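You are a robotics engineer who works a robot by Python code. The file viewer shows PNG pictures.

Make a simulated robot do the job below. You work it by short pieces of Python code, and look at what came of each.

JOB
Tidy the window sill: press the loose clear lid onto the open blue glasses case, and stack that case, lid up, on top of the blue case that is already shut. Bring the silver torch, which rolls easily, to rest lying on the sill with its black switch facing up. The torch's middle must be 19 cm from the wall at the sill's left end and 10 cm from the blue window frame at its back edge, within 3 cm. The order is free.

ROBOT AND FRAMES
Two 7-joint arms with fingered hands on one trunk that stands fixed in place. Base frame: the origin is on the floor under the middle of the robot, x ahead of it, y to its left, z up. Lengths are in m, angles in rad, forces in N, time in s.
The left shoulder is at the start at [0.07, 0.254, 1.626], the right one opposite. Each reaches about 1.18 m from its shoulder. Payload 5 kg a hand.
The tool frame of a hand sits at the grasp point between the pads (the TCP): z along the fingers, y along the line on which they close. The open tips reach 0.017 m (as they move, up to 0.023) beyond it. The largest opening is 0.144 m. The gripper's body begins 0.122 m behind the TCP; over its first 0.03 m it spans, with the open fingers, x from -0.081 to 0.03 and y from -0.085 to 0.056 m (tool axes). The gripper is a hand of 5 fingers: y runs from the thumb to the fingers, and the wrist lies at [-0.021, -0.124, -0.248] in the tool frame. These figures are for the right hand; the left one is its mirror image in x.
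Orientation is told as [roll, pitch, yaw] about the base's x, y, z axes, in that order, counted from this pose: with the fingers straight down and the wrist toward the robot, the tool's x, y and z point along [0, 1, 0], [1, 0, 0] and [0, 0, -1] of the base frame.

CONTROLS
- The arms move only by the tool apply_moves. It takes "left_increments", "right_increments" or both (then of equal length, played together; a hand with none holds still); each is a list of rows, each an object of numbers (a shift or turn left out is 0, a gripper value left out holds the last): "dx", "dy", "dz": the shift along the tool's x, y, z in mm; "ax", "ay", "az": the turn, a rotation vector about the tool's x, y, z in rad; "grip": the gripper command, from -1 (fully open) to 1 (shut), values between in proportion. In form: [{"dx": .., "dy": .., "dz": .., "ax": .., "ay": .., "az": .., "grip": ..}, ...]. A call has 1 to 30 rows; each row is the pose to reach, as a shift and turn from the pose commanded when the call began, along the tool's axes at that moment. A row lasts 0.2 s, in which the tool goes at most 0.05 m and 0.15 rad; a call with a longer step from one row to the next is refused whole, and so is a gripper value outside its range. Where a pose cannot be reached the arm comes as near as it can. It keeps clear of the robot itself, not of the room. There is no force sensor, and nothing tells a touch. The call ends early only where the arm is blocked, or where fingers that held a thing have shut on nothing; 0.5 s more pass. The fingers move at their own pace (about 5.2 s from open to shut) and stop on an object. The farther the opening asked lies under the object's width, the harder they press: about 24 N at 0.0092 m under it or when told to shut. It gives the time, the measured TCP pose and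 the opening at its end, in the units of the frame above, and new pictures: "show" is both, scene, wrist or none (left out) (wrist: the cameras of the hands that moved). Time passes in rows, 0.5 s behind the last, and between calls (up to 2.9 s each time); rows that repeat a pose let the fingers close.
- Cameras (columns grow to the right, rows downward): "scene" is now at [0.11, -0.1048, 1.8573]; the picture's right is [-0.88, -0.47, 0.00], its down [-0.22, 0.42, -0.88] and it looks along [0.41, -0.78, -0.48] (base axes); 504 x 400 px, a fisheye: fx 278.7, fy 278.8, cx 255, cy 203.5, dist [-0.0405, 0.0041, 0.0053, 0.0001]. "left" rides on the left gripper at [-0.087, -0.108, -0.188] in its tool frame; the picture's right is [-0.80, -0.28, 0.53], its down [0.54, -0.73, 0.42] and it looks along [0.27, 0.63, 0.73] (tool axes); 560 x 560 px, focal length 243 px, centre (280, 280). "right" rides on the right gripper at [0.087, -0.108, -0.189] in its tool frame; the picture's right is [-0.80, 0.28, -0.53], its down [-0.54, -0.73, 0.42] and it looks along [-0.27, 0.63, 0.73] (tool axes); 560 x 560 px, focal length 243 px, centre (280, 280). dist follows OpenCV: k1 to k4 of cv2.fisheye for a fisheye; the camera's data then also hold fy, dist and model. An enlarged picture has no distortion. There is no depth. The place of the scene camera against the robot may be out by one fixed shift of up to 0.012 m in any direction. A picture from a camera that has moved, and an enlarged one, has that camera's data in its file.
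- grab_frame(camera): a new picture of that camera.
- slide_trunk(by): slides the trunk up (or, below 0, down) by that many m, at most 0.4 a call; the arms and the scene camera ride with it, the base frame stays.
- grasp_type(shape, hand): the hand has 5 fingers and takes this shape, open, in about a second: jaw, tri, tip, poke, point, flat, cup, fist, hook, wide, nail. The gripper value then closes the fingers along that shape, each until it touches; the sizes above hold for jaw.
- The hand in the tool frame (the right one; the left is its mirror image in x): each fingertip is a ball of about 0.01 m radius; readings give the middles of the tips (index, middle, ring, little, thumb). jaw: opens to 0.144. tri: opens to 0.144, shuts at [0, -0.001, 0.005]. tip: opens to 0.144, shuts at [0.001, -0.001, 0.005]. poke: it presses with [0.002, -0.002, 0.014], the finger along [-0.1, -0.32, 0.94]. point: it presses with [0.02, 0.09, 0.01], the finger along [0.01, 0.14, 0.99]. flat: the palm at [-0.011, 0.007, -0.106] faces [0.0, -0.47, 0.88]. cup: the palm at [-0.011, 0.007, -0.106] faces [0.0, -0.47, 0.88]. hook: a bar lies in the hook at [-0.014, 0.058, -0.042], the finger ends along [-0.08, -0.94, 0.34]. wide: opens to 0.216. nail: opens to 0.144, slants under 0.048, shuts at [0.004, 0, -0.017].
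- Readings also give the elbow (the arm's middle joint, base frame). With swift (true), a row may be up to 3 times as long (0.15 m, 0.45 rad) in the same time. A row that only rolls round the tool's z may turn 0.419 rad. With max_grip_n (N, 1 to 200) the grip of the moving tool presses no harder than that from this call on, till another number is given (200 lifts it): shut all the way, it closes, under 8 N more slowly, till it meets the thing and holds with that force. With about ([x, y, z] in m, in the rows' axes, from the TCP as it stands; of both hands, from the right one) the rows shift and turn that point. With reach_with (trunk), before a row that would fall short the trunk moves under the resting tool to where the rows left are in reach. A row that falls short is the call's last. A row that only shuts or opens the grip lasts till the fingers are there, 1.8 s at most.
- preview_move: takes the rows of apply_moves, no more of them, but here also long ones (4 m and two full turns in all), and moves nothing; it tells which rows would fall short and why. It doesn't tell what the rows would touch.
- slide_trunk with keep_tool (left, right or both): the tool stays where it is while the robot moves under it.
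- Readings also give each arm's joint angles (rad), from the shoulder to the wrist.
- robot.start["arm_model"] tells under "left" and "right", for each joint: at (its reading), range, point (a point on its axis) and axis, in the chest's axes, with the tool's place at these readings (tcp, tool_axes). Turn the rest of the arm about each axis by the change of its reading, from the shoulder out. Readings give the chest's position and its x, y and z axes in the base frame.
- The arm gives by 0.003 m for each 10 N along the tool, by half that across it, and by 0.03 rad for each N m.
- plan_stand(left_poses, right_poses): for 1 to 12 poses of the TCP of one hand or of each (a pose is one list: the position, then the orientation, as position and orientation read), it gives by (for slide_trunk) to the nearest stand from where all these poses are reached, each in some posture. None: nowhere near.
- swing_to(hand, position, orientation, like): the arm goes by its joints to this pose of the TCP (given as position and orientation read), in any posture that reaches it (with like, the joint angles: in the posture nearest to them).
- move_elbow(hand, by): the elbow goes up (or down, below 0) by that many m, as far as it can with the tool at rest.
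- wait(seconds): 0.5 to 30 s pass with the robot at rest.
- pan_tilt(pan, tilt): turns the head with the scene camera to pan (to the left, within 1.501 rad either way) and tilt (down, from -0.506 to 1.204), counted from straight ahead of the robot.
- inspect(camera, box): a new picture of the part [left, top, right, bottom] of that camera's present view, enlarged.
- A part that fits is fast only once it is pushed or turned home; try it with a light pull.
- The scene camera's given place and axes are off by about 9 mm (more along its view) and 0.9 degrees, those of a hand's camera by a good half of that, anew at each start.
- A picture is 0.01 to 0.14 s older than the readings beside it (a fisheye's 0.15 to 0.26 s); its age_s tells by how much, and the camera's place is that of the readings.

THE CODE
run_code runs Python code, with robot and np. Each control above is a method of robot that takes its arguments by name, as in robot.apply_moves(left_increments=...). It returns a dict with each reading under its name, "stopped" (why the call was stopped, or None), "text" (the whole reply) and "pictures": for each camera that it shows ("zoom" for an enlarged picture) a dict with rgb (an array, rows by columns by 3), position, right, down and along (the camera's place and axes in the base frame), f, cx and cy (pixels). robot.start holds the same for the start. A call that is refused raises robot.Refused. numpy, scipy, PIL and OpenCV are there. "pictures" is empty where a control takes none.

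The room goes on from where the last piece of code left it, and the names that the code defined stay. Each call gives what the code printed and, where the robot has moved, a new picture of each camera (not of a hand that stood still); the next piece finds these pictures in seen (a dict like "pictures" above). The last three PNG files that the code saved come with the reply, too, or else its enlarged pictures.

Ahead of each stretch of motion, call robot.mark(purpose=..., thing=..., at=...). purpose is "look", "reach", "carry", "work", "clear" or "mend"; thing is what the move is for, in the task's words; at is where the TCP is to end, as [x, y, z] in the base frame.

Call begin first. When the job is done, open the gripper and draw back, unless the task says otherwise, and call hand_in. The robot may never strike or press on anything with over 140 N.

Request:
begin()

```text
The code runs in /workdir/runs/start0.
time: 0.0
left_position: [0.6868, -0.1059, 1.4029]
left_orientation: [0.002, 0.003, -0.001]
left_opening: 0.1436
left_shape: jaw
left_fingertips: [[-0.0091, 0.0815, 0.0046], [0.0162, 0.0822, 0.0059], [0.0385, 0.0828, -0.0008], [0.0609, 0.08, -0.0266], [-0.0008, -0.0829, 0.0027]]
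left_joint angles: [1.018, 0.073, -0.915, 1.871, 0.372, -2.018, 1.04]
left_elbow: [0.4794, 0.2618, 1.3997]
right_position: [0.3802, -0.5824, 1.3891]
right_orientation: [0.001, 0.001, 0.002]
right_opening: 0.1437
right_shape: jaw
right_fingertips: [[0.0093, 0.0811, 0.0051], [-0.0161, 0.0812, 0.0054], [-0.0385, 0.0821, 0.0001], [-0.061, 0.0804, -0.0267], [-0.0001, -0.083, 0.0033]]
right_joint angles: [0.257, 2.538, -1.042, 2.407, 1.124, 0.072, 0.876]
right_elbow: [-0.0063, -0.5456, 1.9835]
trunk travel left (down, up): [-0.723, 0.217]
chest position: [0.0065, -0.0049, 1.6253]
chest axes: [[1.0, 0.0002, -0.0039], [-0.0002, 1.0, 0.0026], [0.0039, -0.0026, 1.0]]
head pan, tilt: [-1.086, 0.494]
at 0 s; pictures: scene, right, left
```

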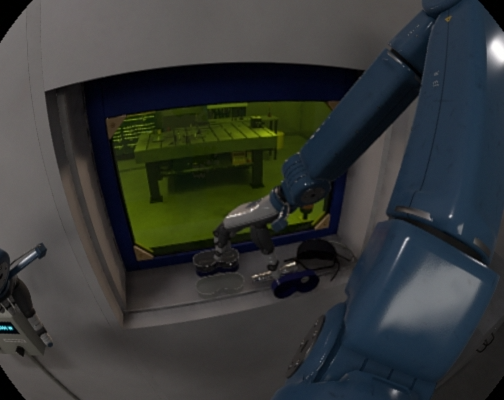

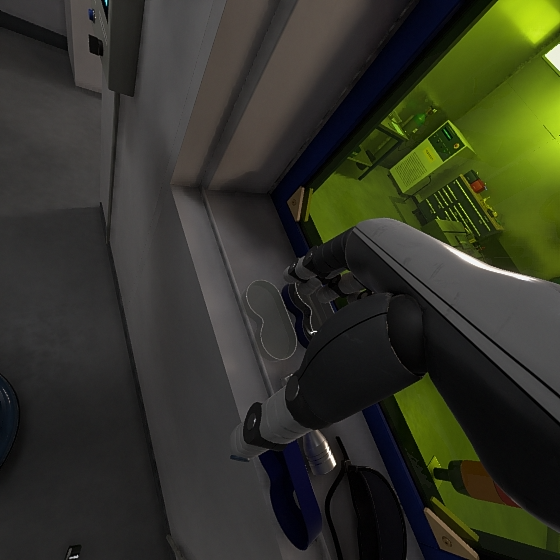

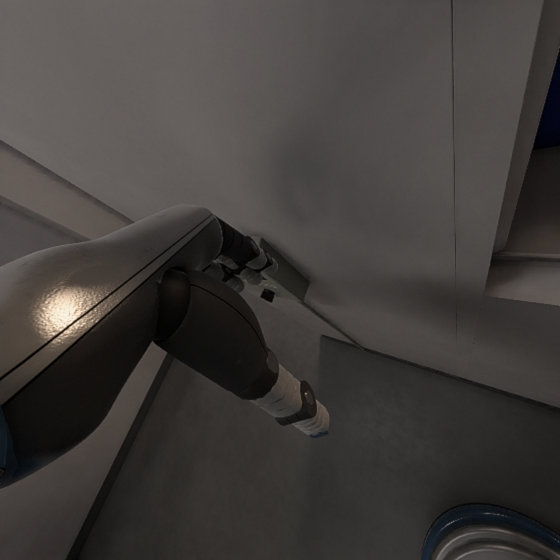

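```python
import pprint
s=robot.start
print({k:v for k,v in s.items() if k not in('pictures','text')})
for k,p in s['pictures'].items():
    print(k,{a:b for a,b in p.items() if a!='rgb'})
r=robot.inspect(camera='scene',box=[180,220,370,320])
z0=r['pictures']['zoom'];print({a:b for a,b in z0.items() if a!='rgb'}, z0['rgb'].shape)
r=robot.inspect(camera='right',box=[200,240,380,420])
z1=r['pictures']['zoom']
r=robot.inspect(camera='right',box=[230,380,410,560])
z2=r['pictures']['zoom']
```

```text
{'stopped': None, 'time': 0.0, 'left_position': [0.6868, -0.1059, 1.4029], 'left_orientation': [0.002, 0.003, -0.001], 'left_opening': 0.1436, 'left_shape': 'jaw', 'left_fingertips': [[-0.0091, 0.0815, 0.0046], [0.0162, 0.0822, 0.0059], [0.0385, 0.0828, -0.0008], [0.0609, 0.08, -0.0266], [-0.0008, -0.0829, 0.0027]], 'left_joint angles': [1.018, 0.073, -0.915, 1.871, 0.372, -2.018, 1.04], 'left_elbow': [0.4794, 0.2618, 1.3997], 'right_position': [0.3802, -0.5824, 1.3891], 'right_orientation': [0.001, 0.001, 0.002], 'right_opening': 0.1437, 'right_shape': 'jaw', 'right_fingertips': [[0.0093, 0.0811, 0.0051], [-0.0161, 0.0812, 0.0054], [-0.0385, 0.0821, 0.0001], [-0.061, 0.0804, -0.0267], [-0.0001, -0.083, 0.0033]], 'right_joint angles': [0.257, 2.538, -1.042, 2.407, 1.124, 0.072, 0.876], 'right_elbow': [-0.0063, -0.5456, 1.9835], 'trunk travel left (down, up)': [-0.723, 0.217], 'chest position': [0.0065, -0.0049, 1.6253], 'chest axes': [[1.0, 0.0002, -0.0039], [-0.0002, 1.0, 0.0026], [0.0039, -0.0026, 1.0]], 'head pan, tilt': [-1.086, 0.494], 'arm_model': {'left': {'at': [1.01718, 0.07383, -0.91403, 1.87152, 0.37245, -2.01847, 1.03952], 'range': [[-1.15192, 2.96706], [-0.40143, 2.56563], [-2.56563, 2.56563], [0.03491, 2.51327], [-2.86234, 2.86234], [-2.00713, 2.00713], [-3.00197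, 3.00197]], 'point': [[0.0636, 0.176, 0.0002], [0.0636, 0.258, 0.0], [0.183, 0.2682, -0.0732], [0.4746, 0.2641, -0.2266], [0.5208, 0.1513, -0.1526], [0.5503, -0.0762, 0.0309], [0.5837, -0.0764, -0.0128]], 'axis': [[0.0, -1.0, 0.0026], [0.5224, 0.0022, 0.8527], [-0.8504, -0.0723, 0.5211], [-0.3753, -0.6108, -0.6972], [-0.1003, 0.7745, -0.6246], [-0.6849, -0.5091, -0.5214], [-0.6073, 0.0033, 0.7945]], 'slides': [False, False, False, False, False, False, False], 'tcp': [0.6763, -0.0986, -0.2164], 'tool_axes': [[-0.0002, 1.0, -0.0043], [1.0, 0.0003, 0.0068], [0.0068, -0.0043, -1.0]]}, 'right': {'at': [0.25726, 2.53719, -1.04266, 2.40681, 1.12347, 0.07173, 0.87581], 'range': [[-1.15192, 2.96706], [-0.40143, 2.56563], [-2.56563, 2.56563], [0.03491, 2.51327], [-2.86234, 2.86234], [-2.00713, 2.00713], [-3.00197, 3.00197]], 'point': [[0.0636, -0.1674, 0.0011], [0.0636, -0.2494, 0.0014], [0.0338, -0.3289, 0.1132], [-0.0142, -0.5394, 0.3621], [0.0754, -0.5792, 0.2585], [0.2426, -0.596, 0.0175], [0.276, -0.5961, -0.0262]], 'axis': [[0.0, -1.0, 0.0026], [-0.9661, -0.0007, -0.2582], [-0.2125, -0.5661, 0.7964], [0.7605, 0.416, 0.4986], [0.5691, -0.0571, -0.8203], [0.611, -0.6383, 0.4683], [0.6071, -0.0019, -0.7946]], 'slides': [False, False, False, False, False, False, False], 'tcp': [0.3685, -0.5753, -0.2299], 'tool_axes': [[-0.001, 1.0, -0.0032], [1.0, 0.001, 0.0066], [0.0066, -0.0031, -1.0]]}}}
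scene {'position': array([ 0.11  , -0.1048,  1.8573]), 'right': array([-0.8841, -0.4673,  0.0022]), 'down': array([-0.2248,  0.4212, -0.8787]), 'along': array([ 0.4097, -0.7773, -0.4774]), 'f': 278.7, 'cx': 255.0, 'cy': 203.5, 'fy': 278.8, 'dist': array([-0.0405,  0.0041,  0.0053,  0.0001]), 'model': 'fisheye', 'age_s': 0.189}
right {'position': array([ 0.2719, -0.4959,  1.5782]), 'right': array([ 0.286 , -0.7971,  0.5318]), 'down': array([-0.7257, -0.5426, -0.423 ]), 'along': array([ 0.6258, -0.2649, -0.7337]), 'f': 243.2, 'cx': 280.0, 'cy': 280.0, 'age_s': 0.034}
left {'position': array([ 0.579 , -0.1935,  1.5914]), 'right': array([-0.2838, -0.7961, -0.5345]), 'down': array([-0.7263,  0.5424, -0.4223]), 'along': array([ 0.6261,  0.2683, -0.7321]), 'f': 243.2, 'cx': 280.0, 'cy': 280.0, 'age_s': 0.023}
{'position': array([ 0.11  , -0.1048,  1.8573]), 'right': array([-0.8841, -0.4673,  0.0022]), 'down': array([-0.2248,  0.4212, -0.8787]), 'along': array([ 0.4097, -0.7773, -0.4774]), 'f': 651.9, 'cx': 193.6, 'cy': 75.3, 'age_s': 0.189} (504, 504, 3)
at 0 s; pictures: 002_zoom.png, 003_zoom.png, 004_zoom.png
```

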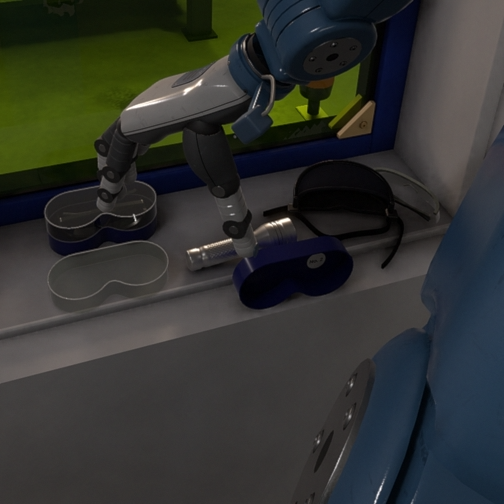

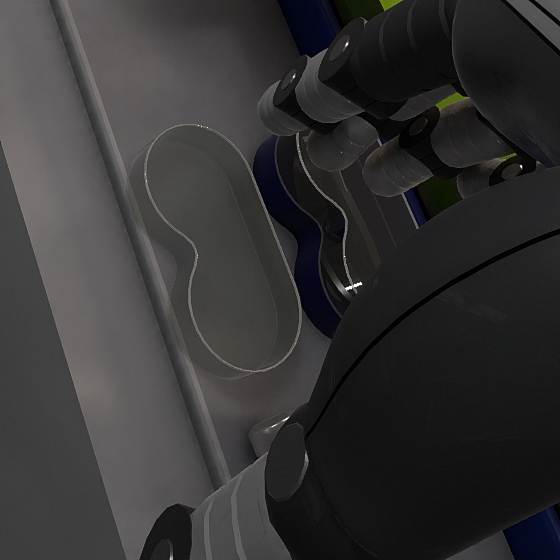

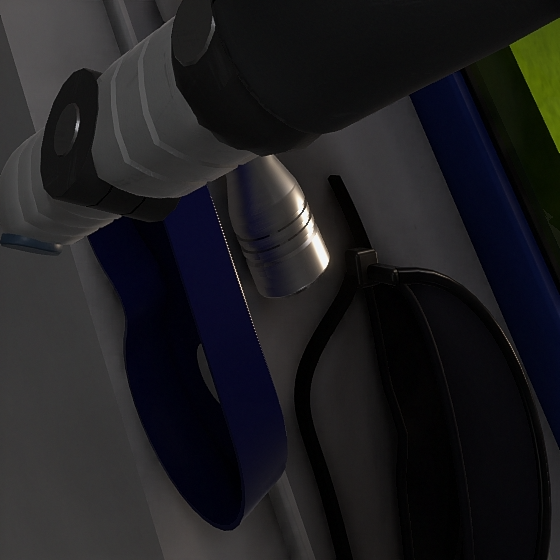

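```python
import cv2
from PIL import Image
from scipy.spatial.transform import Rotation as Rot
np.set_printoptions(precision=4,suppress=True)
def ray(p,u,v):
    if p.get('model')=='fisheye':
        K=np.array([[p['f'],0,p['cx']],[0,p['fy'],p['cy']],[0,0,1]])
        x,y=cv2.fisheye.undistortPoints(np.array([[[u,v]]],float),K,np.array(p['dist'],float))[0,0]
    else:
        x,y=(u-p['cx'])/p['f'],(v-p['cy'])/p['f']
    d=x*np.array(p['right'])+y*np.array(p['down'])+np.array(p['along'])
    return np.array(p['position']),d/np.linalg.norm(d)
def proj(p,X):
    X=np.atleast_2d(X)-np.array(p['position'])
    c=np.stack([X@p['right'],X@p['down'],X@p['along']],1)
    if p.get('model')=='fisheye':
        K=np.array([[p['f'],0,p['cx']],[0,p['fy'],p['cy']],[0,0,1]])
        return cv2.fisheye.distortPoints((c[:,:2]/c[:,2:])[None],K,np.array(p['dist'],float))[0]
    return c[:,:2]/c[:,2:]*p['f']+[p['cx'],p['cy']]
def tri(*obs):
    A=np.zeros((3,3));b=np.zeros(3);rs=[]
    for p,u,v in obs:
        o,d=ray(p,u,v);M=np.eye(3)-np.outer(d,d);A+=M;b+=M@o;rs.append((o,M))
    X=np.linalg.solve(A,b)
    return X,[round(float(np.linalg.norm(M@(X-o))),4) for o,M in rs]
def onz(p,u,v,z):
    o,d=ray(p,u,v);return o+d*(z-o[2])/d[2]
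def save(p,name,gamma=0.6,scale=1):
    a=p['rgb'] if isinstance(p,dict) else p
    a=(255*(a/255.)**gamma).astype(np.uint8)
    if scale!=1:a=cv2.resize(a,None,fx=scale,fy=scale,interpolation=cv2.INTER_CUBIC)
    Image.fromarray(a).save(name)
def zoom(cam,box): return robot.inspect(camera=cam,box=box)['pictures']['zoom']
S0=s['pictures']['scene'];R0=s['pictures']['right'];L0=s['pictures']['left']
za=zoom('scene',[180,230,264,314]);zb=zoom('scene',[245,230,329,314]);zc=zoom('scene',[100,240,200,340])
save(za,'a.png',scale=2);save(zb,'b.png',scale=2);save(zc,'c.png',scale=2)
```

```text
at 0 s; pictures: a.png, b.png, c.png
```

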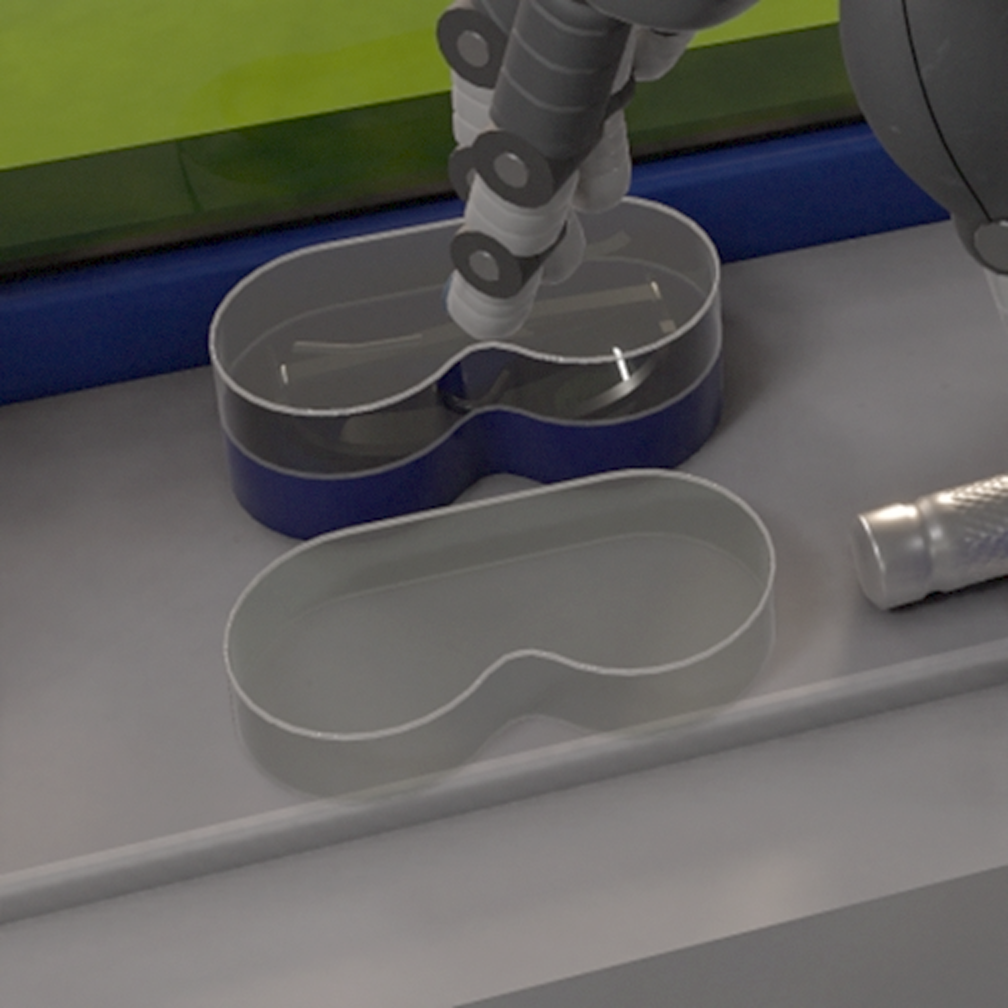

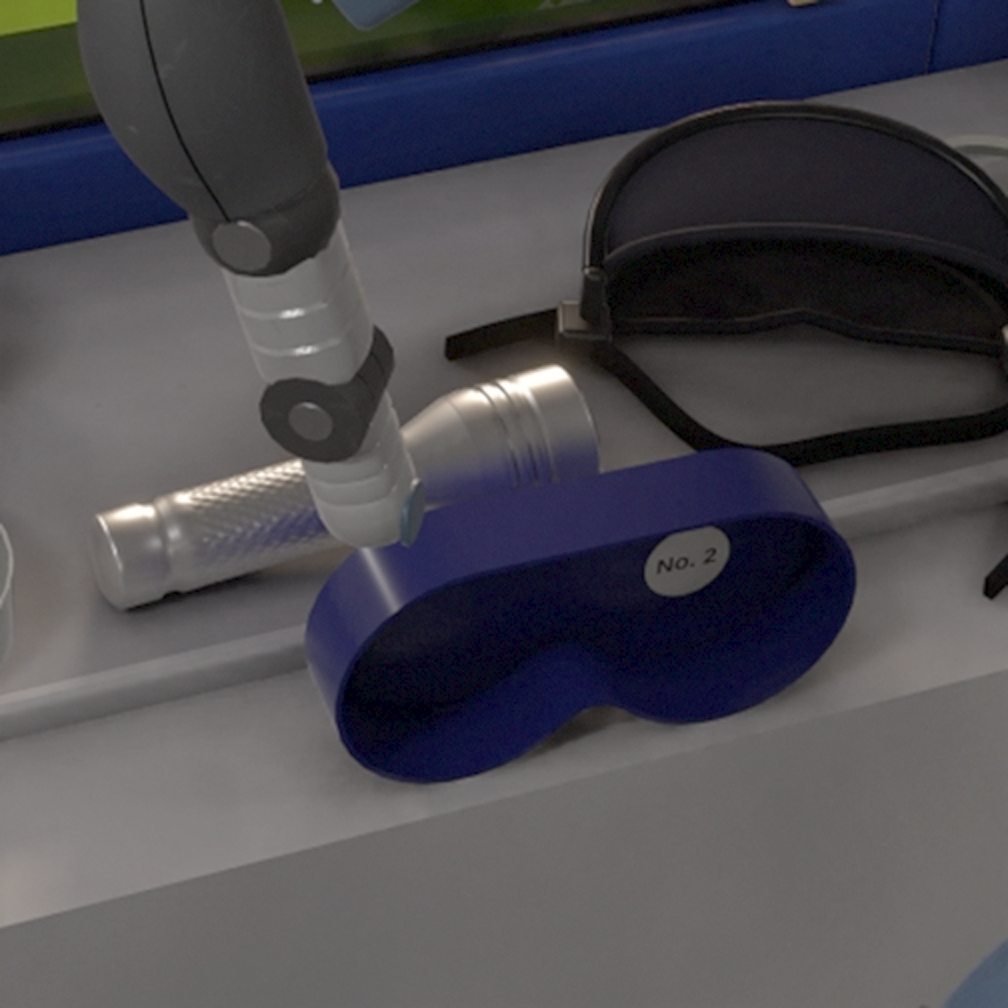

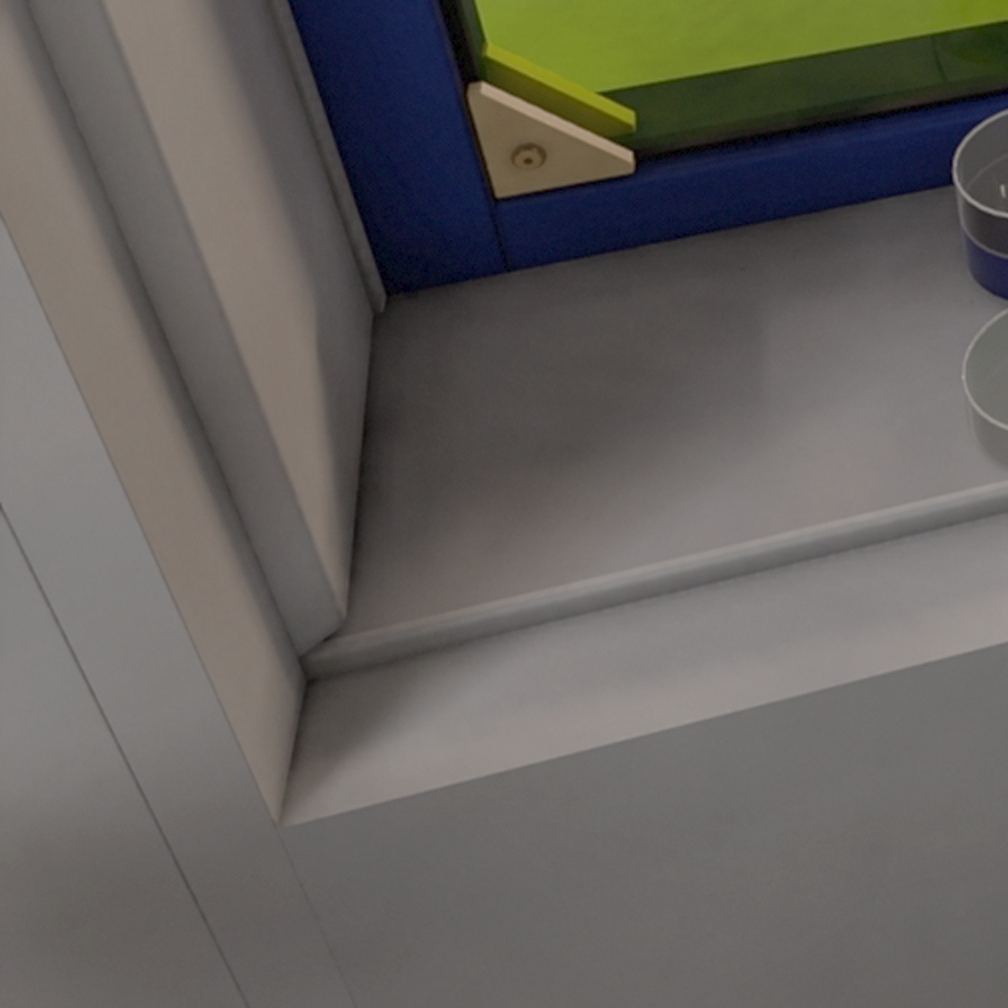

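```python
ra=zoom('right',[230,270,330,370]);rb=zoom('right',[160,150,320,310]);rc=zoom('right',[240,430,360,550])
save(ra,'a.png',scale=1.8);save(rb,'b.png',scale=1.8);save(rc,'c.png',gamma=0.5,scale=1.8)
```

```text
at 0 s; pictures: a.png, b.png, c.png
```

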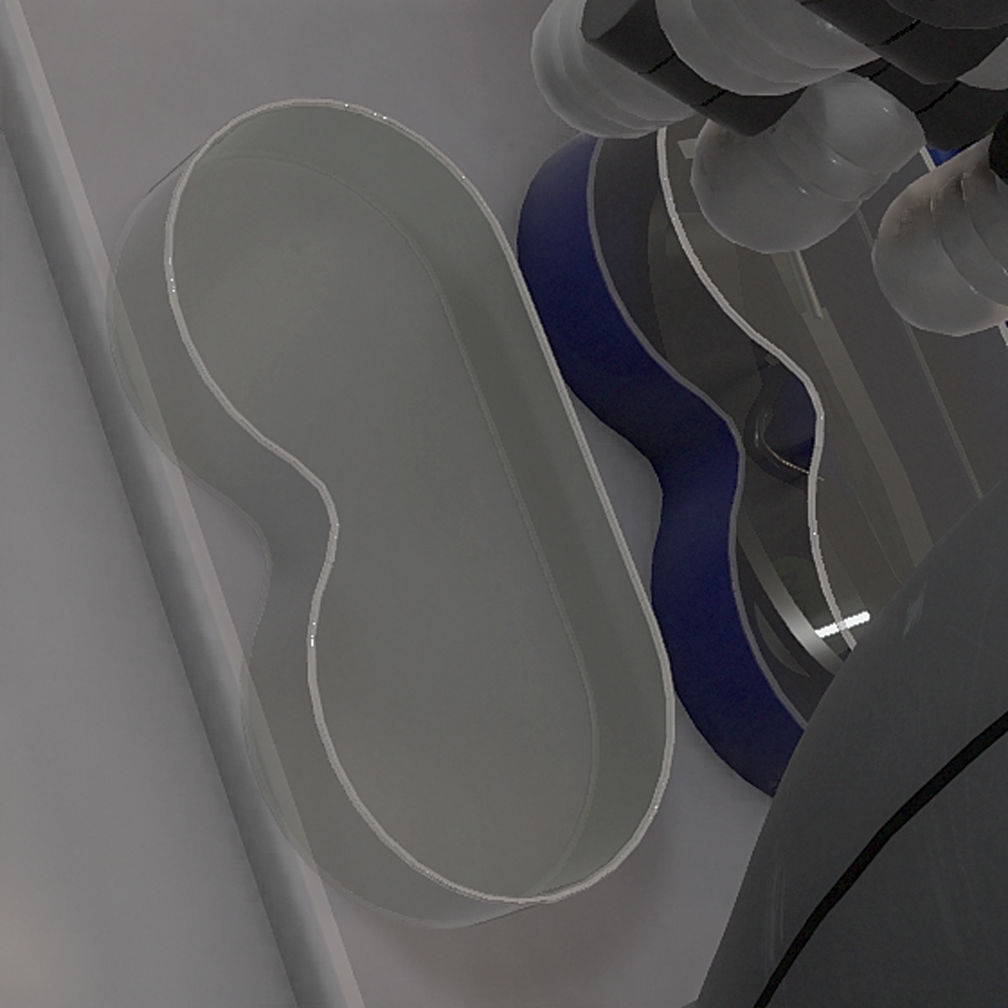

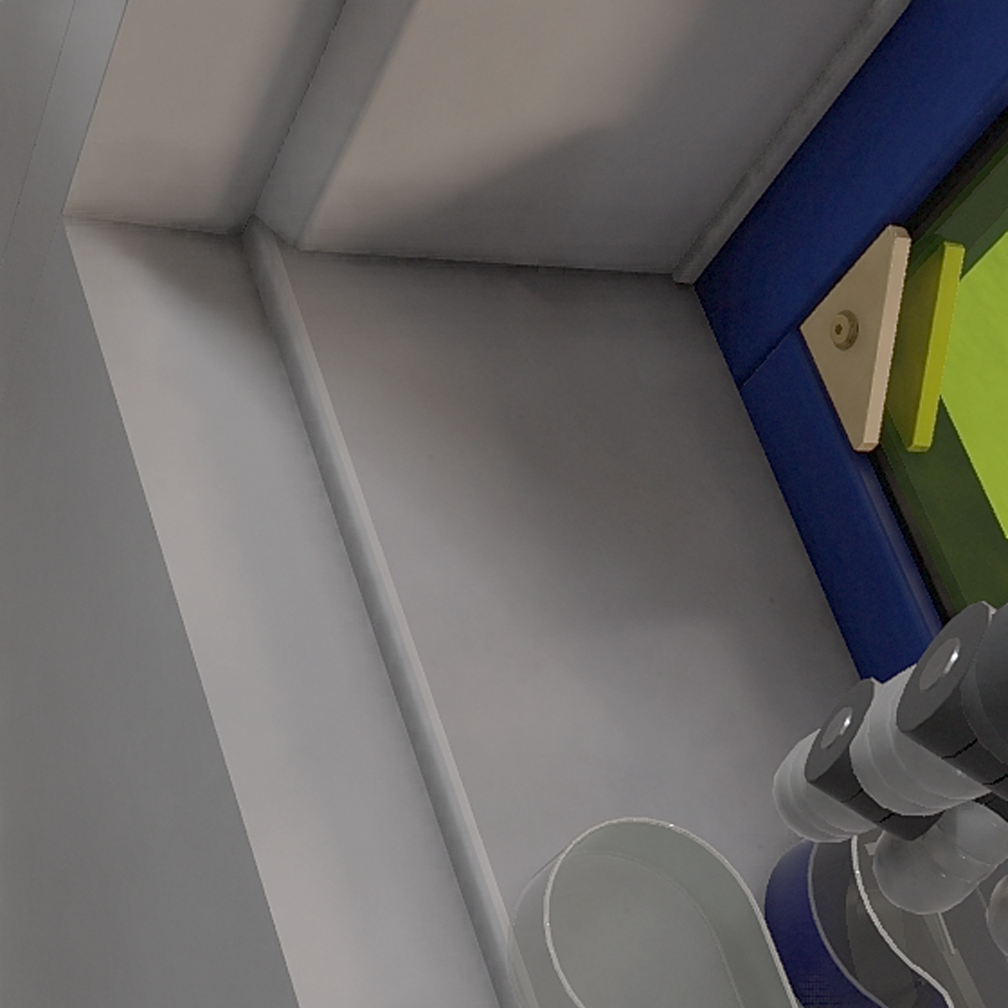

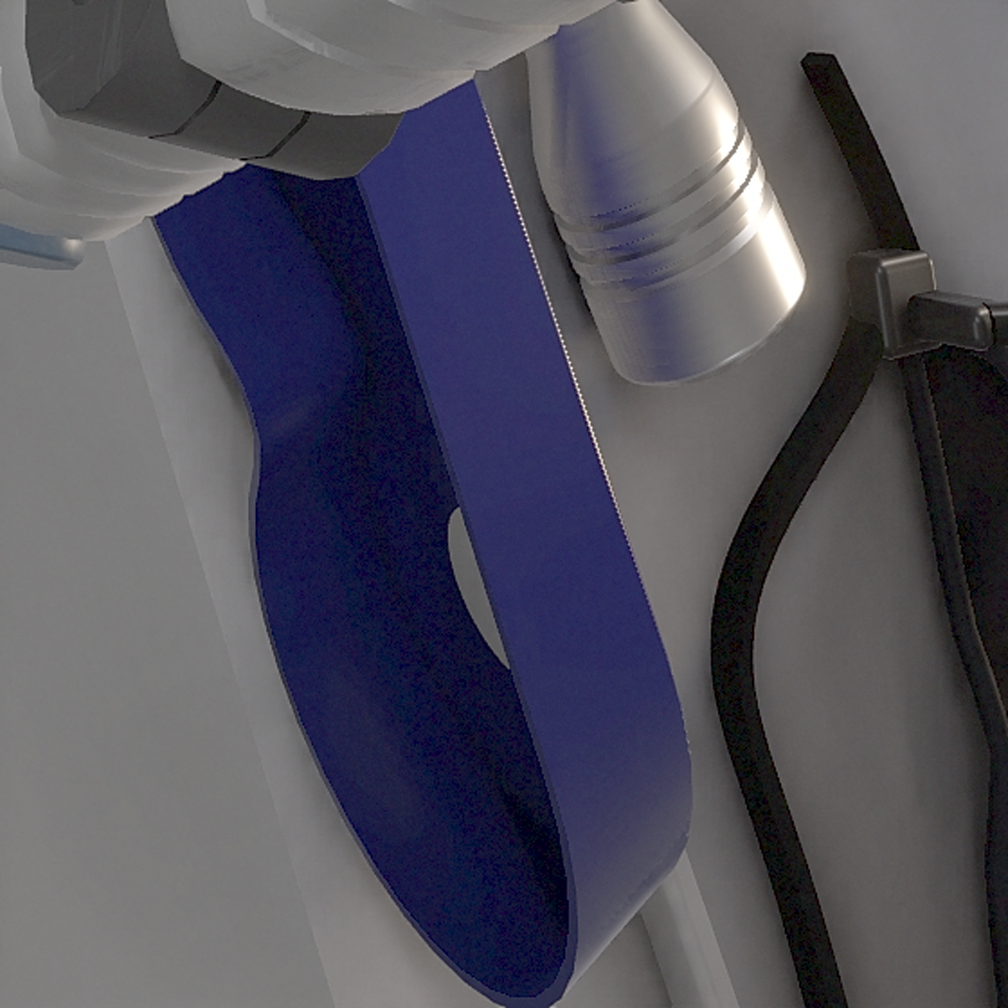

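```python
def P(p,u,v,sc): return (p,(u+.5)/sc-.5,(v+.5)/sc-.5)
pairs={
'frontcorner':(P(zc,280,825,2),P(rb,63,217,1.8)),
'stepbottom':(P(zc,306,680,2),P(rb,243,233,1.8)),
'backcorner':(P(zc,387,296,2),P(rb,694,287,1.8)),
'seam':(P(zc,507,272,2),P(rb,740,388,1.8)),
'screw':(P(zc,528,160,2),P(rb,838,330,1.8)),
'tricorner':(P(zc,497,198,2),P(rb,800,327,1.8)),
'lidnotch':(P(za,528,652,2),P(ra,331,505,1.8)),
'shutnotch':(P(za,487,345,2),P(ra,817,398,1.8)),
'shutnotchmid':(P(za,492,408,2),P(ra,737,440,1.8)),
'strap':(P(zb,447,338,2),P(rc,822,55,1.8)),
'opennotch':(P(zb,600,706,2),P(rc,257,440,1.8)),
}
for k,v in pairs.items(): print(k,*tri(*v))
la=zoom('left',[440,210,560,330]);save(la,'a.png',scale=1.8)
zd=zoom('scene',[290,205,380,295]);save(zd,'b.png',scale=2)
save(S0,'c.png',scale=2)
```

```text
frontcorner [ 0.7138 -0.3223  1.1251] [0.0026, 0.0026]
stepbottom [ 0.7635 -0.3689  1.1241] [0.0018, 0.0018]
backcorner [ 0.9193 -0.5298  1.1277] [0.0036, 0.0036]
seam [ 0.8847 -0.5735  1.1229] [0.0036, 0.0036]
screw [ 0.865  -0.588   1.1945] [0.0035, 0.0035]
tricorner [ 0.8802 -0.5762  1.173 ] [0.0031, 0.0031]
lidnotch [ 0.5154 -0.6428  1.1653] [0.0042, 0.0042]
shutnotch [ 0.5959 -0.7379  1.1812] [0.0048, 0.0048]
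shutnotchmid [ 0.5923 -0.7342  1.1572] [0.0054, 0.0054]
strap [ 0.3662 -0.8194  1.2212] [0.0032, 0.0032]
opennotch [ 0.2799 -0.7427  1.1727] [0.0055, 0.0055]
at 0 s; pictures: a.png, b.png, c.png
```

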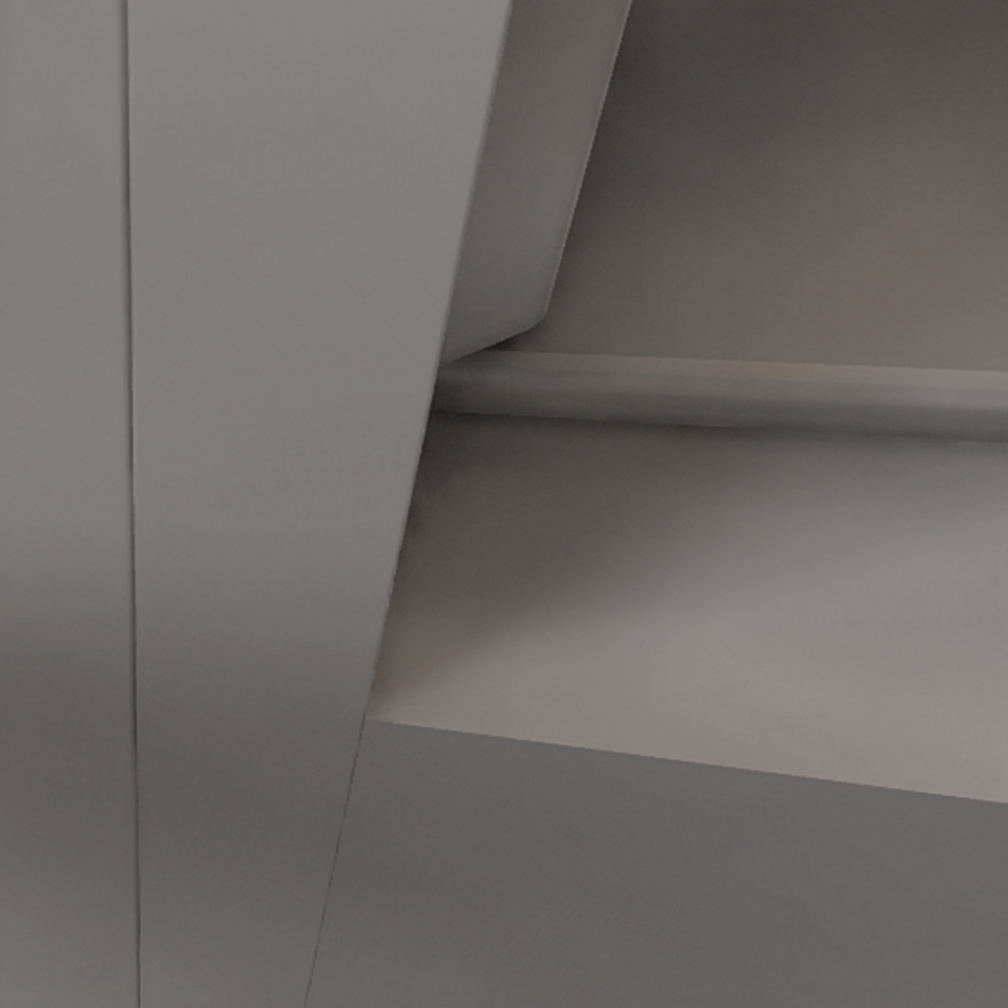

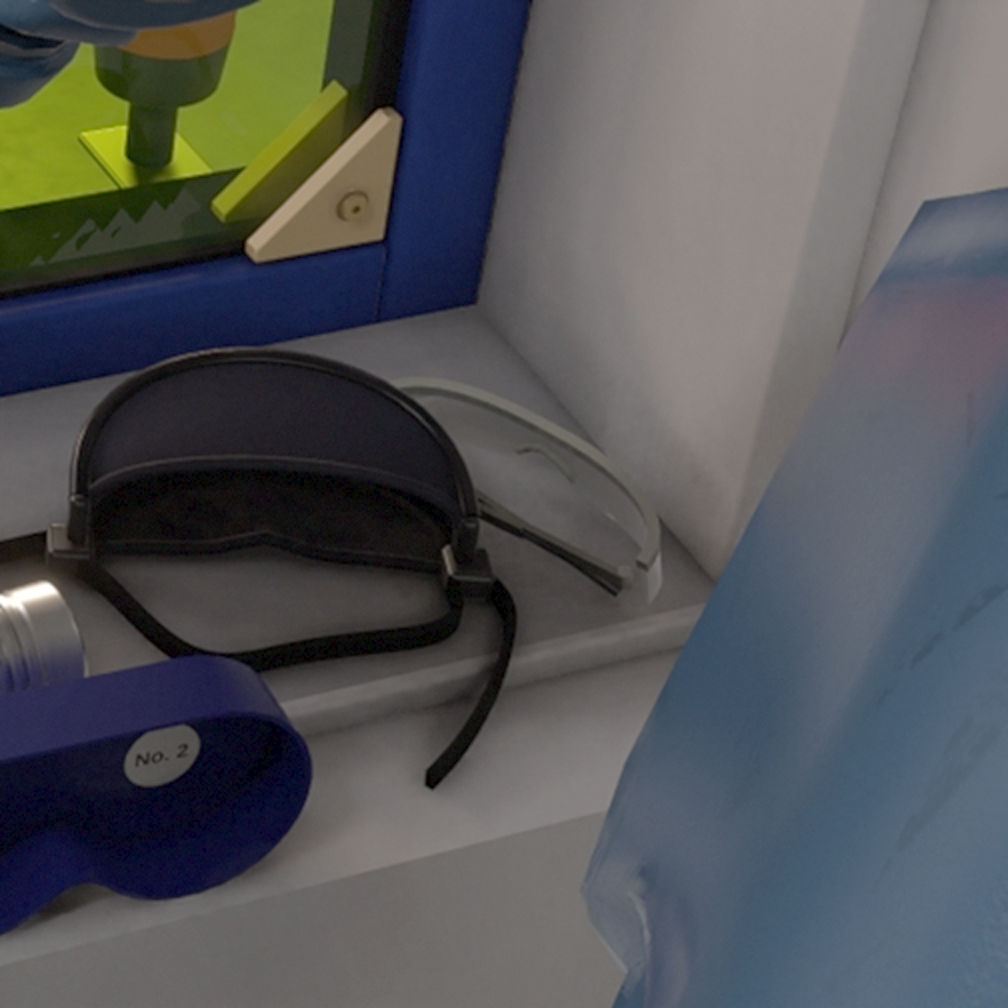

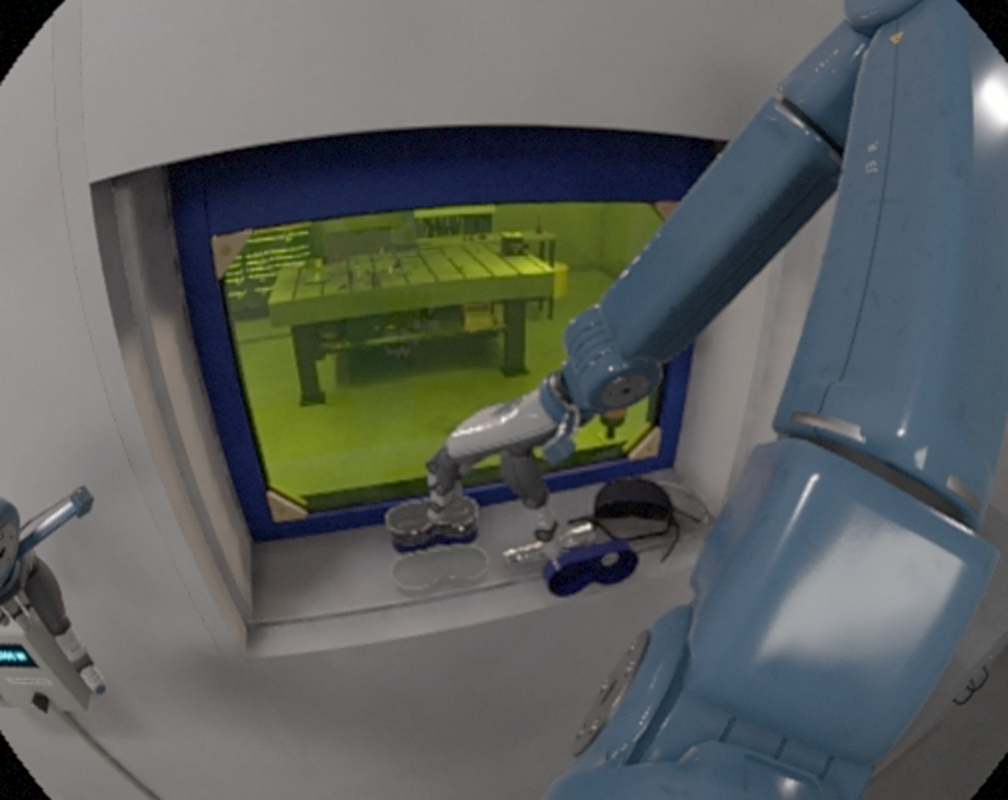

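```python
from scipy.optimize import least_squares
for p in (S0,za,zb,zc,zd,z0): p['cam']='scene'
for p in (R0,ra,rb,rc,z1,z2): p['cam']='right'
for p in (L0,la): p['cam']='left'
def zoom(cam,box):
    p=robot.inspect(camera=cam,box=[int(b) for b in box])['pictures']['zoom'];p['cam']=cam;return p
rd=zoom('right',[380,440,500,560]);save(rd,'a.png',scale=1.8)
ze=zoom('scene',[30,70,150,190]);save(ze,'b.png',scale=2)
zf=zoom('scene',[205,190,295,280]);save(zf,'c.png',scale=2)
re_=zoom('right',[220,370,320,470]);rf=zoom('right',[275,220,375,320])
```

```text
at 0 s; pictures: a.png, b.png, c.png
```

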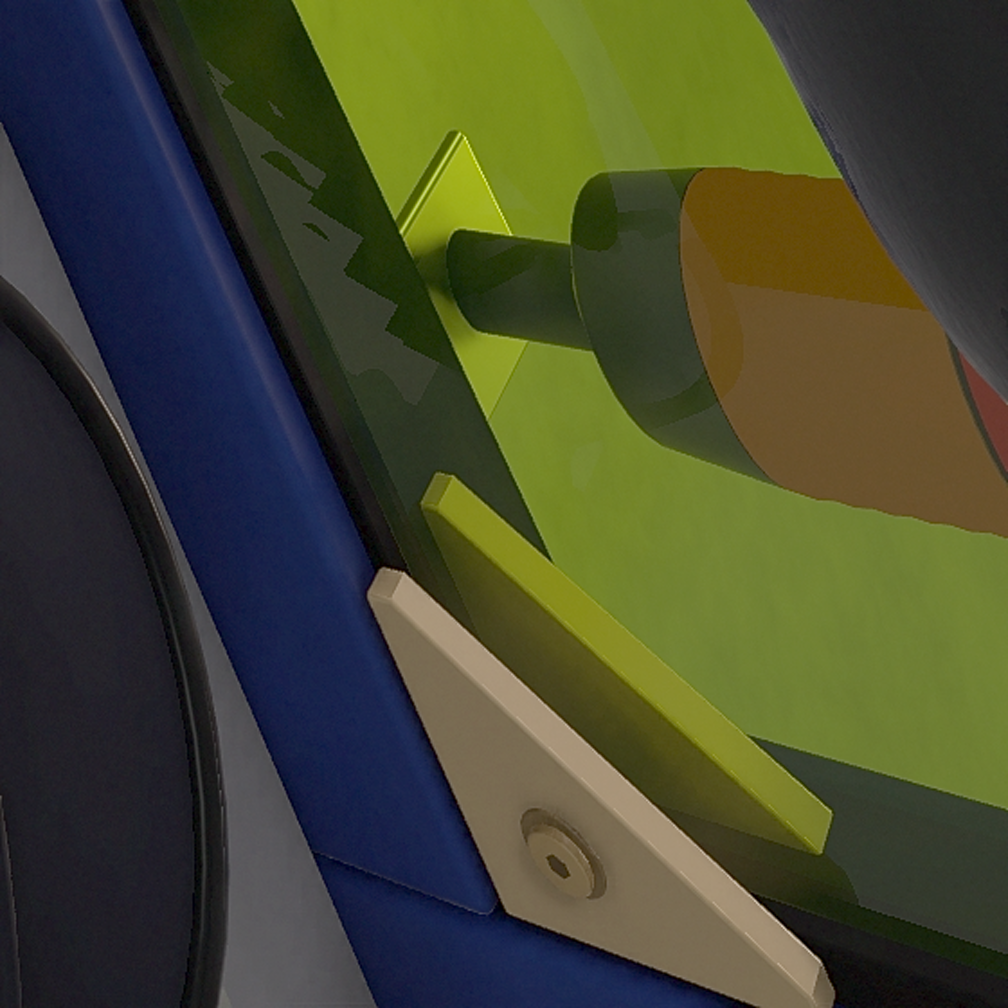

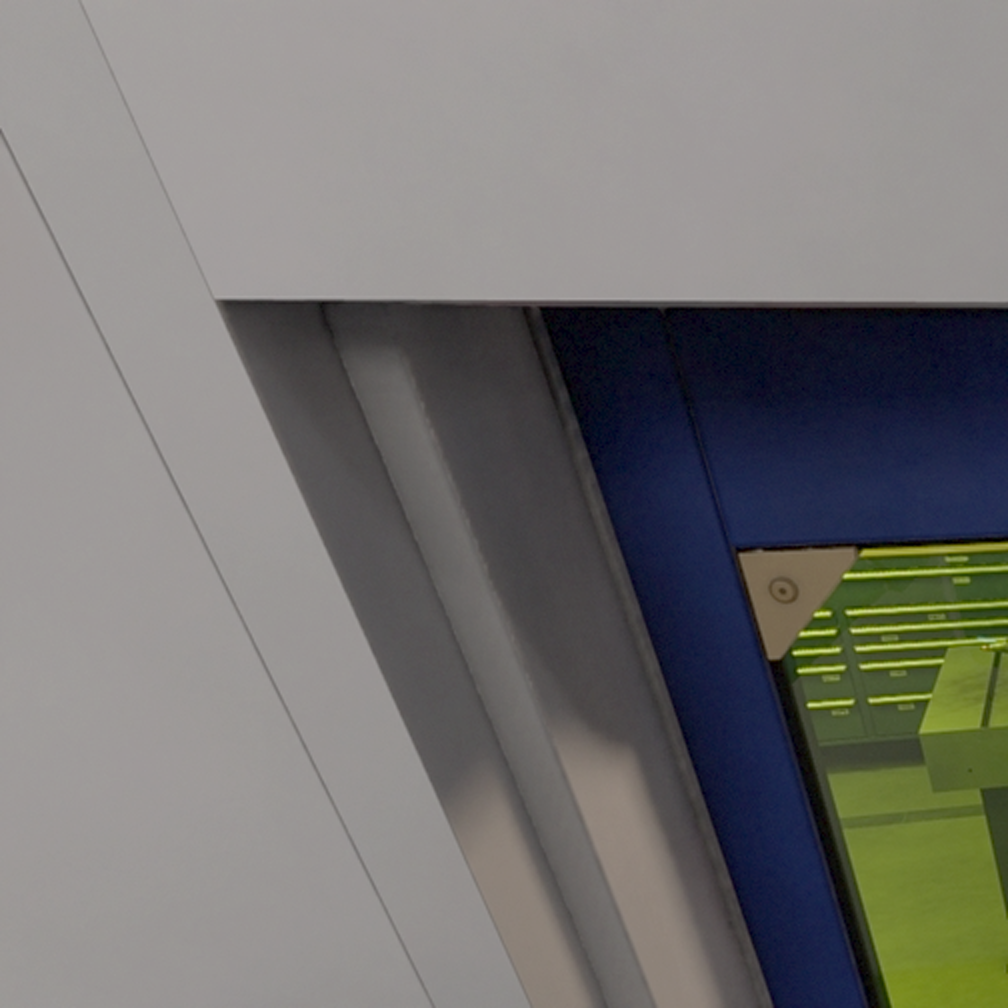

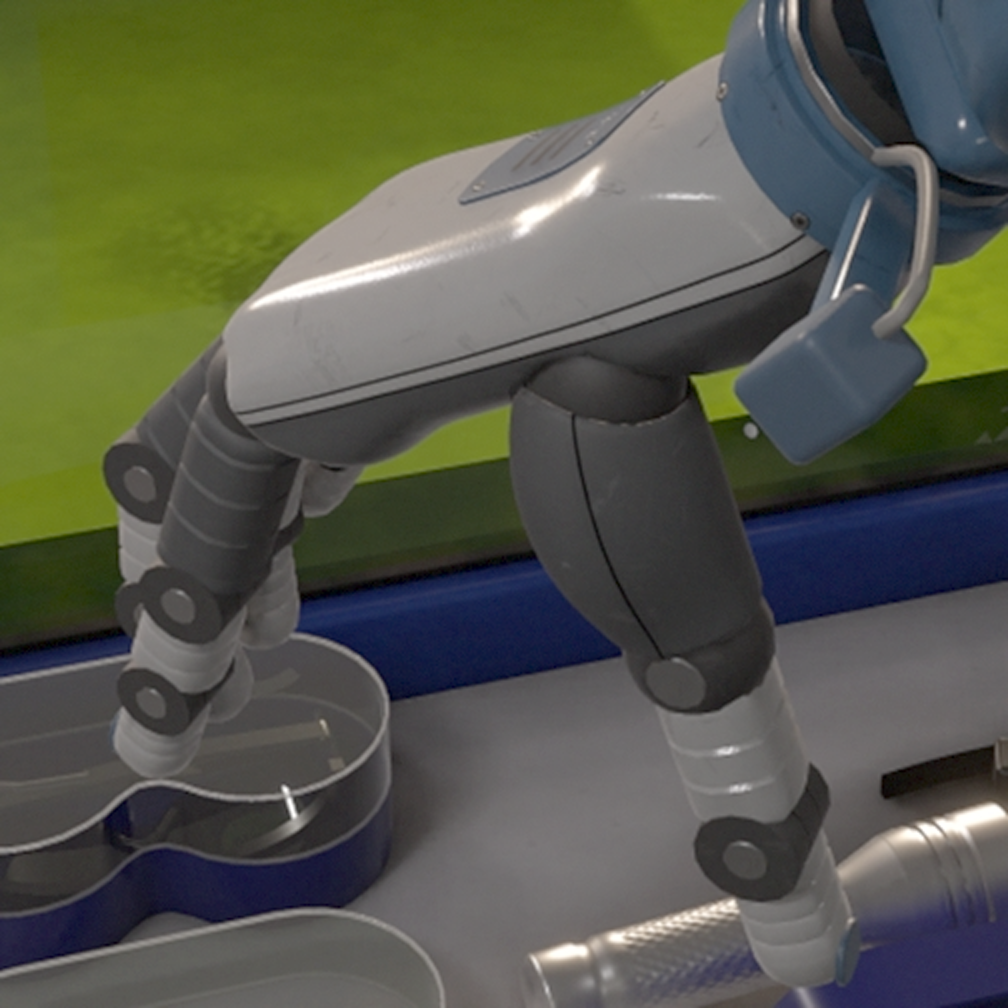

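```python
Rbase=np.array([[0,1,0],[1,0,0],[0,0,-1.]]).T
def R_of(o): return Rot.from_euler('xyz',o).as_matrix()@Rbase
def o_of(R): return Rot.from_matrix(R@Rbase.T).as_euler('xyz')
PAR={'yaw':np.arctan2(-0.72,-0.69),'ox':0.714,'oy':-0.322}
for c in('scene','right','left'):
    for k in 'rx ry rz tx ty tz'.split(): PAR[c+k]=0.
PRI={}
for c,(sr,st) in {'scene':(0.011,0.008),'right':(0.006,0.0035),'left':(0.006,0.0035)}.items():
    for k in 'rx ry rz'.split(): PRI[c+k]=(0,sr)
    for k in 'tx ty tz'.split(): PRI[c+k]=(0,st*(1.3 if k=='tz' else 1))
def SR(Q=None):
    Q=Q or PAR;c,s_=np.cos(Q['yaw']),np.sin(Q['yaw']);return np.array([[c,-s_,0],[s_,c,0],[0,0,1]]),np.array([Q['ox'],Q['oy'],0])
def s2b(X,Q=None): R,o=SR(Q);return np.asarray(X,float)@R.T+o
def b2s(X,Q=None): R,o=SR(Q);return (np.asarray(X,float)-o)@R
def cal(p,Q=None):
    Q=Q or PAR;c=p['cam'];R=np.stack([p['right'],p['down'],p['along']],1)
    t=np.array(p['position'])+R@[Q[c+'tx'],Q[c+'ty'],Q[c+'tz']]
    R=R@cv2.Rodrigues(np.array([Q[c+'rx'],Q[c+'ry'],Q[c+'rz']]))[0]
    q=dict(p);q.update(position=t,right=R[:,0],down=R[:,1],along=R[:,2]);return q
PTS={};OBS=[];LOBS=[];FIX=[]
def val(x,Q): return Q[x] if isinstance(x,str) else x
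def addpt(name,spec,init):
    if spec is None: spec=(name+'_a',name+'_b',name+'_z')
    PTS[name]=spec
    for k,v in zip(spec,init):
        if isinstance(k,str) and k not in PAR: PAR[k]=float(v)
def obs(name,*oo,w=1):
    if name not in PTS: addpt(name,None,b2s(tri(*[(cal(p),u,v) for p,u,v in oo])[0]))
    for o in oo: OBS.append((name,o,w))
def lobs(spec,*oo,w=1):
    for o in oo: LOBS.append((spec,o,w))
SIG=0.0007
EXTRA=[]
def resid(Q,verbose=False):
    out=[];cache={}
    def C(p):
        if id(p) not in cache: cache[id(p)]=cal(p,Q)
        return cache[id(p)]
    for name,(p,u,v),w in OBS:
        X=s2b([val(k,Q) for k in PTS[name]],Q);e=(proj(C(p),X)[0]-[u,v])/p['f']/SIG*w;out+=list(e)
        if verbose and np.abs(e).max()>1.5: print(name,p['cam'],e)
    for spec,(p,u,v),w in LOBS:
        A=s2b([0 if k is None else val(k,Q) for k in spec],Q);B=s2b([1 if k is None else val(k,Q) for k in spec],Q)
        o,d=ray(C(p),u,v);n=np.cross(A-o,B-A);e=d@n/np.linalg.norm(n)/SIG*w;out.append(e)
        if verbose and abs(e)>1.5: print(spec,p['cam'],u,v,e)
    for X,(p,u,v),w in FIX:
        e=(proj(C(p),X)[0]-[u,v])/p['f']/SIG*w;out+=list(e)
        if verbose: print('fix',p['cam'],e)
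    for f in EXTRA: out+=list(f(Q,C))
    for k,(m,sg) in PRI.items(): out.append((Q[k]-m)/sg)
    return np.array(out)
def solve(show=True,only=None):
    ks=only or list(PAR);f=lambda x:resid({**PAR,**dict(zip(ks,x))})
    r=least_squares(f,[PAR[k] for k in ks],x_scale=0.01,loss='soft_l1',f_scale=2.,max_nfev=40)
    PAR.update(zip(ks,map(float,r.x)));sd=np.sqrt(np.diag(np.linalg.pinv(r.jac.T@r.jac)))
    resid(PAR,True);print('cost',r.cost,len(r.fun))
    if show: print('; '.join(f'{k} {PAR[k]:.4f}±{e:.4f}' for k,e in zip(ks,sd)))
addpt('frontcorner',(0,0,'zl'),(0,0,1.125))
obs('frontcorner',*pairs['frontcorner'],P(la,365,718,1.8))
addpt('backcorner',('abc','bf','zs'),(0.01,0.29,1.135));obs('backcorner',*pairs['backcorner'],w=.5)
addpt('seam',('aseam','bf','zs'),(0.06,0.29,1.135));obs('seam',*pairs['seam'])
addpt('seam2',('aseam2','bf','zs'),(0.96,0.29,1.135));obs('seam2',P(zd,378,321,2),P(rd,312,852,1.8),w=.7)
addpt('screw',('asc','bsc','zsc'),(0.08,0.29,1.195));obs('screw',*pairs['screw'])
addpt('screw2',('asc2','bsc','zsc'),(0.94,0.29,1.195));obs('screw2',P(zd,356,209,2),P(rd,558,866,1.8))
addpt('screw3',('asc','bsc','zsc3'),(0.94,0.29,1.7));obs('screw3',P(ze,783,591,2),w=.5)
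addpt('topcorner',(0,0,'ztop'),(0,0,1.8));obs('topcorner',P(ze,216,300,2),w=.5)
obs('tricorner',*pairs['tricorner']);obs('tricorner2',P(zd,385,238,2),P(rd,506,911,1.8))
obs('lidnotch',*pairs['lidnotch'],w=.5);obs('shutnotch',*pairs['shutnotch'],w=.5)
obs('innercorner',P(zc,346,618,2),P(rb,299,250,1.8),P(la,546,318,1.8),w=.3)
lobs((None,0,'zl'),P(zc,1007,642,2),P(za,1007,864,2),P(zb,0,929,2),P(zb,1007,671,2),P(zd,605,811,2),P(rb,299,1005,1.8),P(rc,105,243,1.8),P(rc,331,1005,1.8),P(la,1007,802,1.8))
lobs((None,'bf','zs'),P(zc,950,186,2),P(za,725,262,2),P(zb,345,189,2),P(zd,476,304,2),P(rb,862,678,1.8),P(rd,2,123,1.8),P(rd,378,1005,1.8))
lobs((0,0,None),P(rb,126,2,1.8),P(la,512,2,1.8),P(zc,1,215,2),w=.5)
Rr=R_of(s['right_orientation']);pr=np.array(s['right_position'])
tips=pr+np.array(s['right_fingertips'])@Rr.T
solve()
def overlay(p,name,sc,curves=(),pts=(),gamma=.6,circ=()):
    a=(255*(p['rgb']/255.)**gamma).astype(np.uint8);a=cv2.resize(a,None,fx=sc,fy=sc,interpolation=cv2.INTER_CUBIC);q=cal(p)
    for cv_ in curves:
        for u,v in (proj(q,cv_)+.5)*sc-.5:
            if abs(u)<5000 and abs(v)<5000: cv2.circle(a,(int(round(u)),int(round(v))),1,(255,0,0),-1)
    for X in pts:
        u,v=(proj(q,X)[0]+.5)*sc-.5;cv2.drawMarker(a,(int(u),int(v)),(0,255,0),cv2.MARKER_CROSS,12,1)
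    Image.fromarray(a).save(name)
def ball(p,X,r):
    o=cal(p)['position'];d=X-o;d/=np.linalg.norm(d);e=np.cross(d,[0,0,1]);e/=np.linalg.norm(e);g=np.cross(d,e);t=np.linspace(0,6.28,40)[:,None]
    return X+r*(np.cos(t)*e+np.sin(t)*g)
for p,n,sc in((zf,'a.png',2),(re_,'b.png',1.8),(rf,'c.png',1.8)): overlay(p,n,sc,[ball(p,t,.01) for t in tips],tips)
```

```text
cost 11.53331151311635 89
yaw -2.3610±0.0046; ox 0.7085±0.0049; oy -0.3298±0.0033; scenerx -0.0110±0.0029; scenery 0.0049±0.0046; scenerz 0.0023±0.0027; scenetx 0.0050±0.0043; scenety -0.0081±0.0039; scenetz 0.0081±0.0060; rightrx -0.0014±0.0031; rightry 0.0082±0.0043; rightrz -0.0059±0.0035; righttx 0.0005±0.0030; rightty -0.0002±0.0033; righttz 0.0025±0.0039; leftrx -0.0006±0.0050; leftry 0.0001±0.0030; leftrz 0.0042±0.0049; lefttx -0.0015±0.0034; leftty 0.0022±0.0031; lefttz 0.0001±0.0042; zl 1.1273±0.0067; abc 0.0035±0.0015; bf 0.2844±0.0037; zs 1.1351±0.0070; aseam 0.0611±0.0013; aseam2 0.8873±0.0104; asc 0.0859±0.0014; bsc 0.2783±0.0036; zsc 1.2074±0.0063; asc2 0.8632±0.0101; zsc3 1.7087±0.0044; ztop 1.8630±0.0050; tricorner_a 0.0664±0.0014; tricorner_b 0.2823±0.0037; tricorner_z 1.1850±0.0066; tricorner2_a 0.8855±0.0113; tricorner2_b 0.2862±0.0061; tricorner2_z 1.1821±0.0077; lidnotch_a 0.3630±0.0042; lidnotch_b 0.0851±0.0036; lidnotch_z 1.1697±0.0079; shutnotch_a 0.3730±0.0043; shutnotch_b 0.1967±0.0065; shutnotch_z 1.1955±0.0085; innercorner_a 0.0160±0.0007; innercorner_b 0.0795±0.0016; innercorner_z 1.1418±0.0068
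at 0 s; pictures: a.png, b.png, c.png
```

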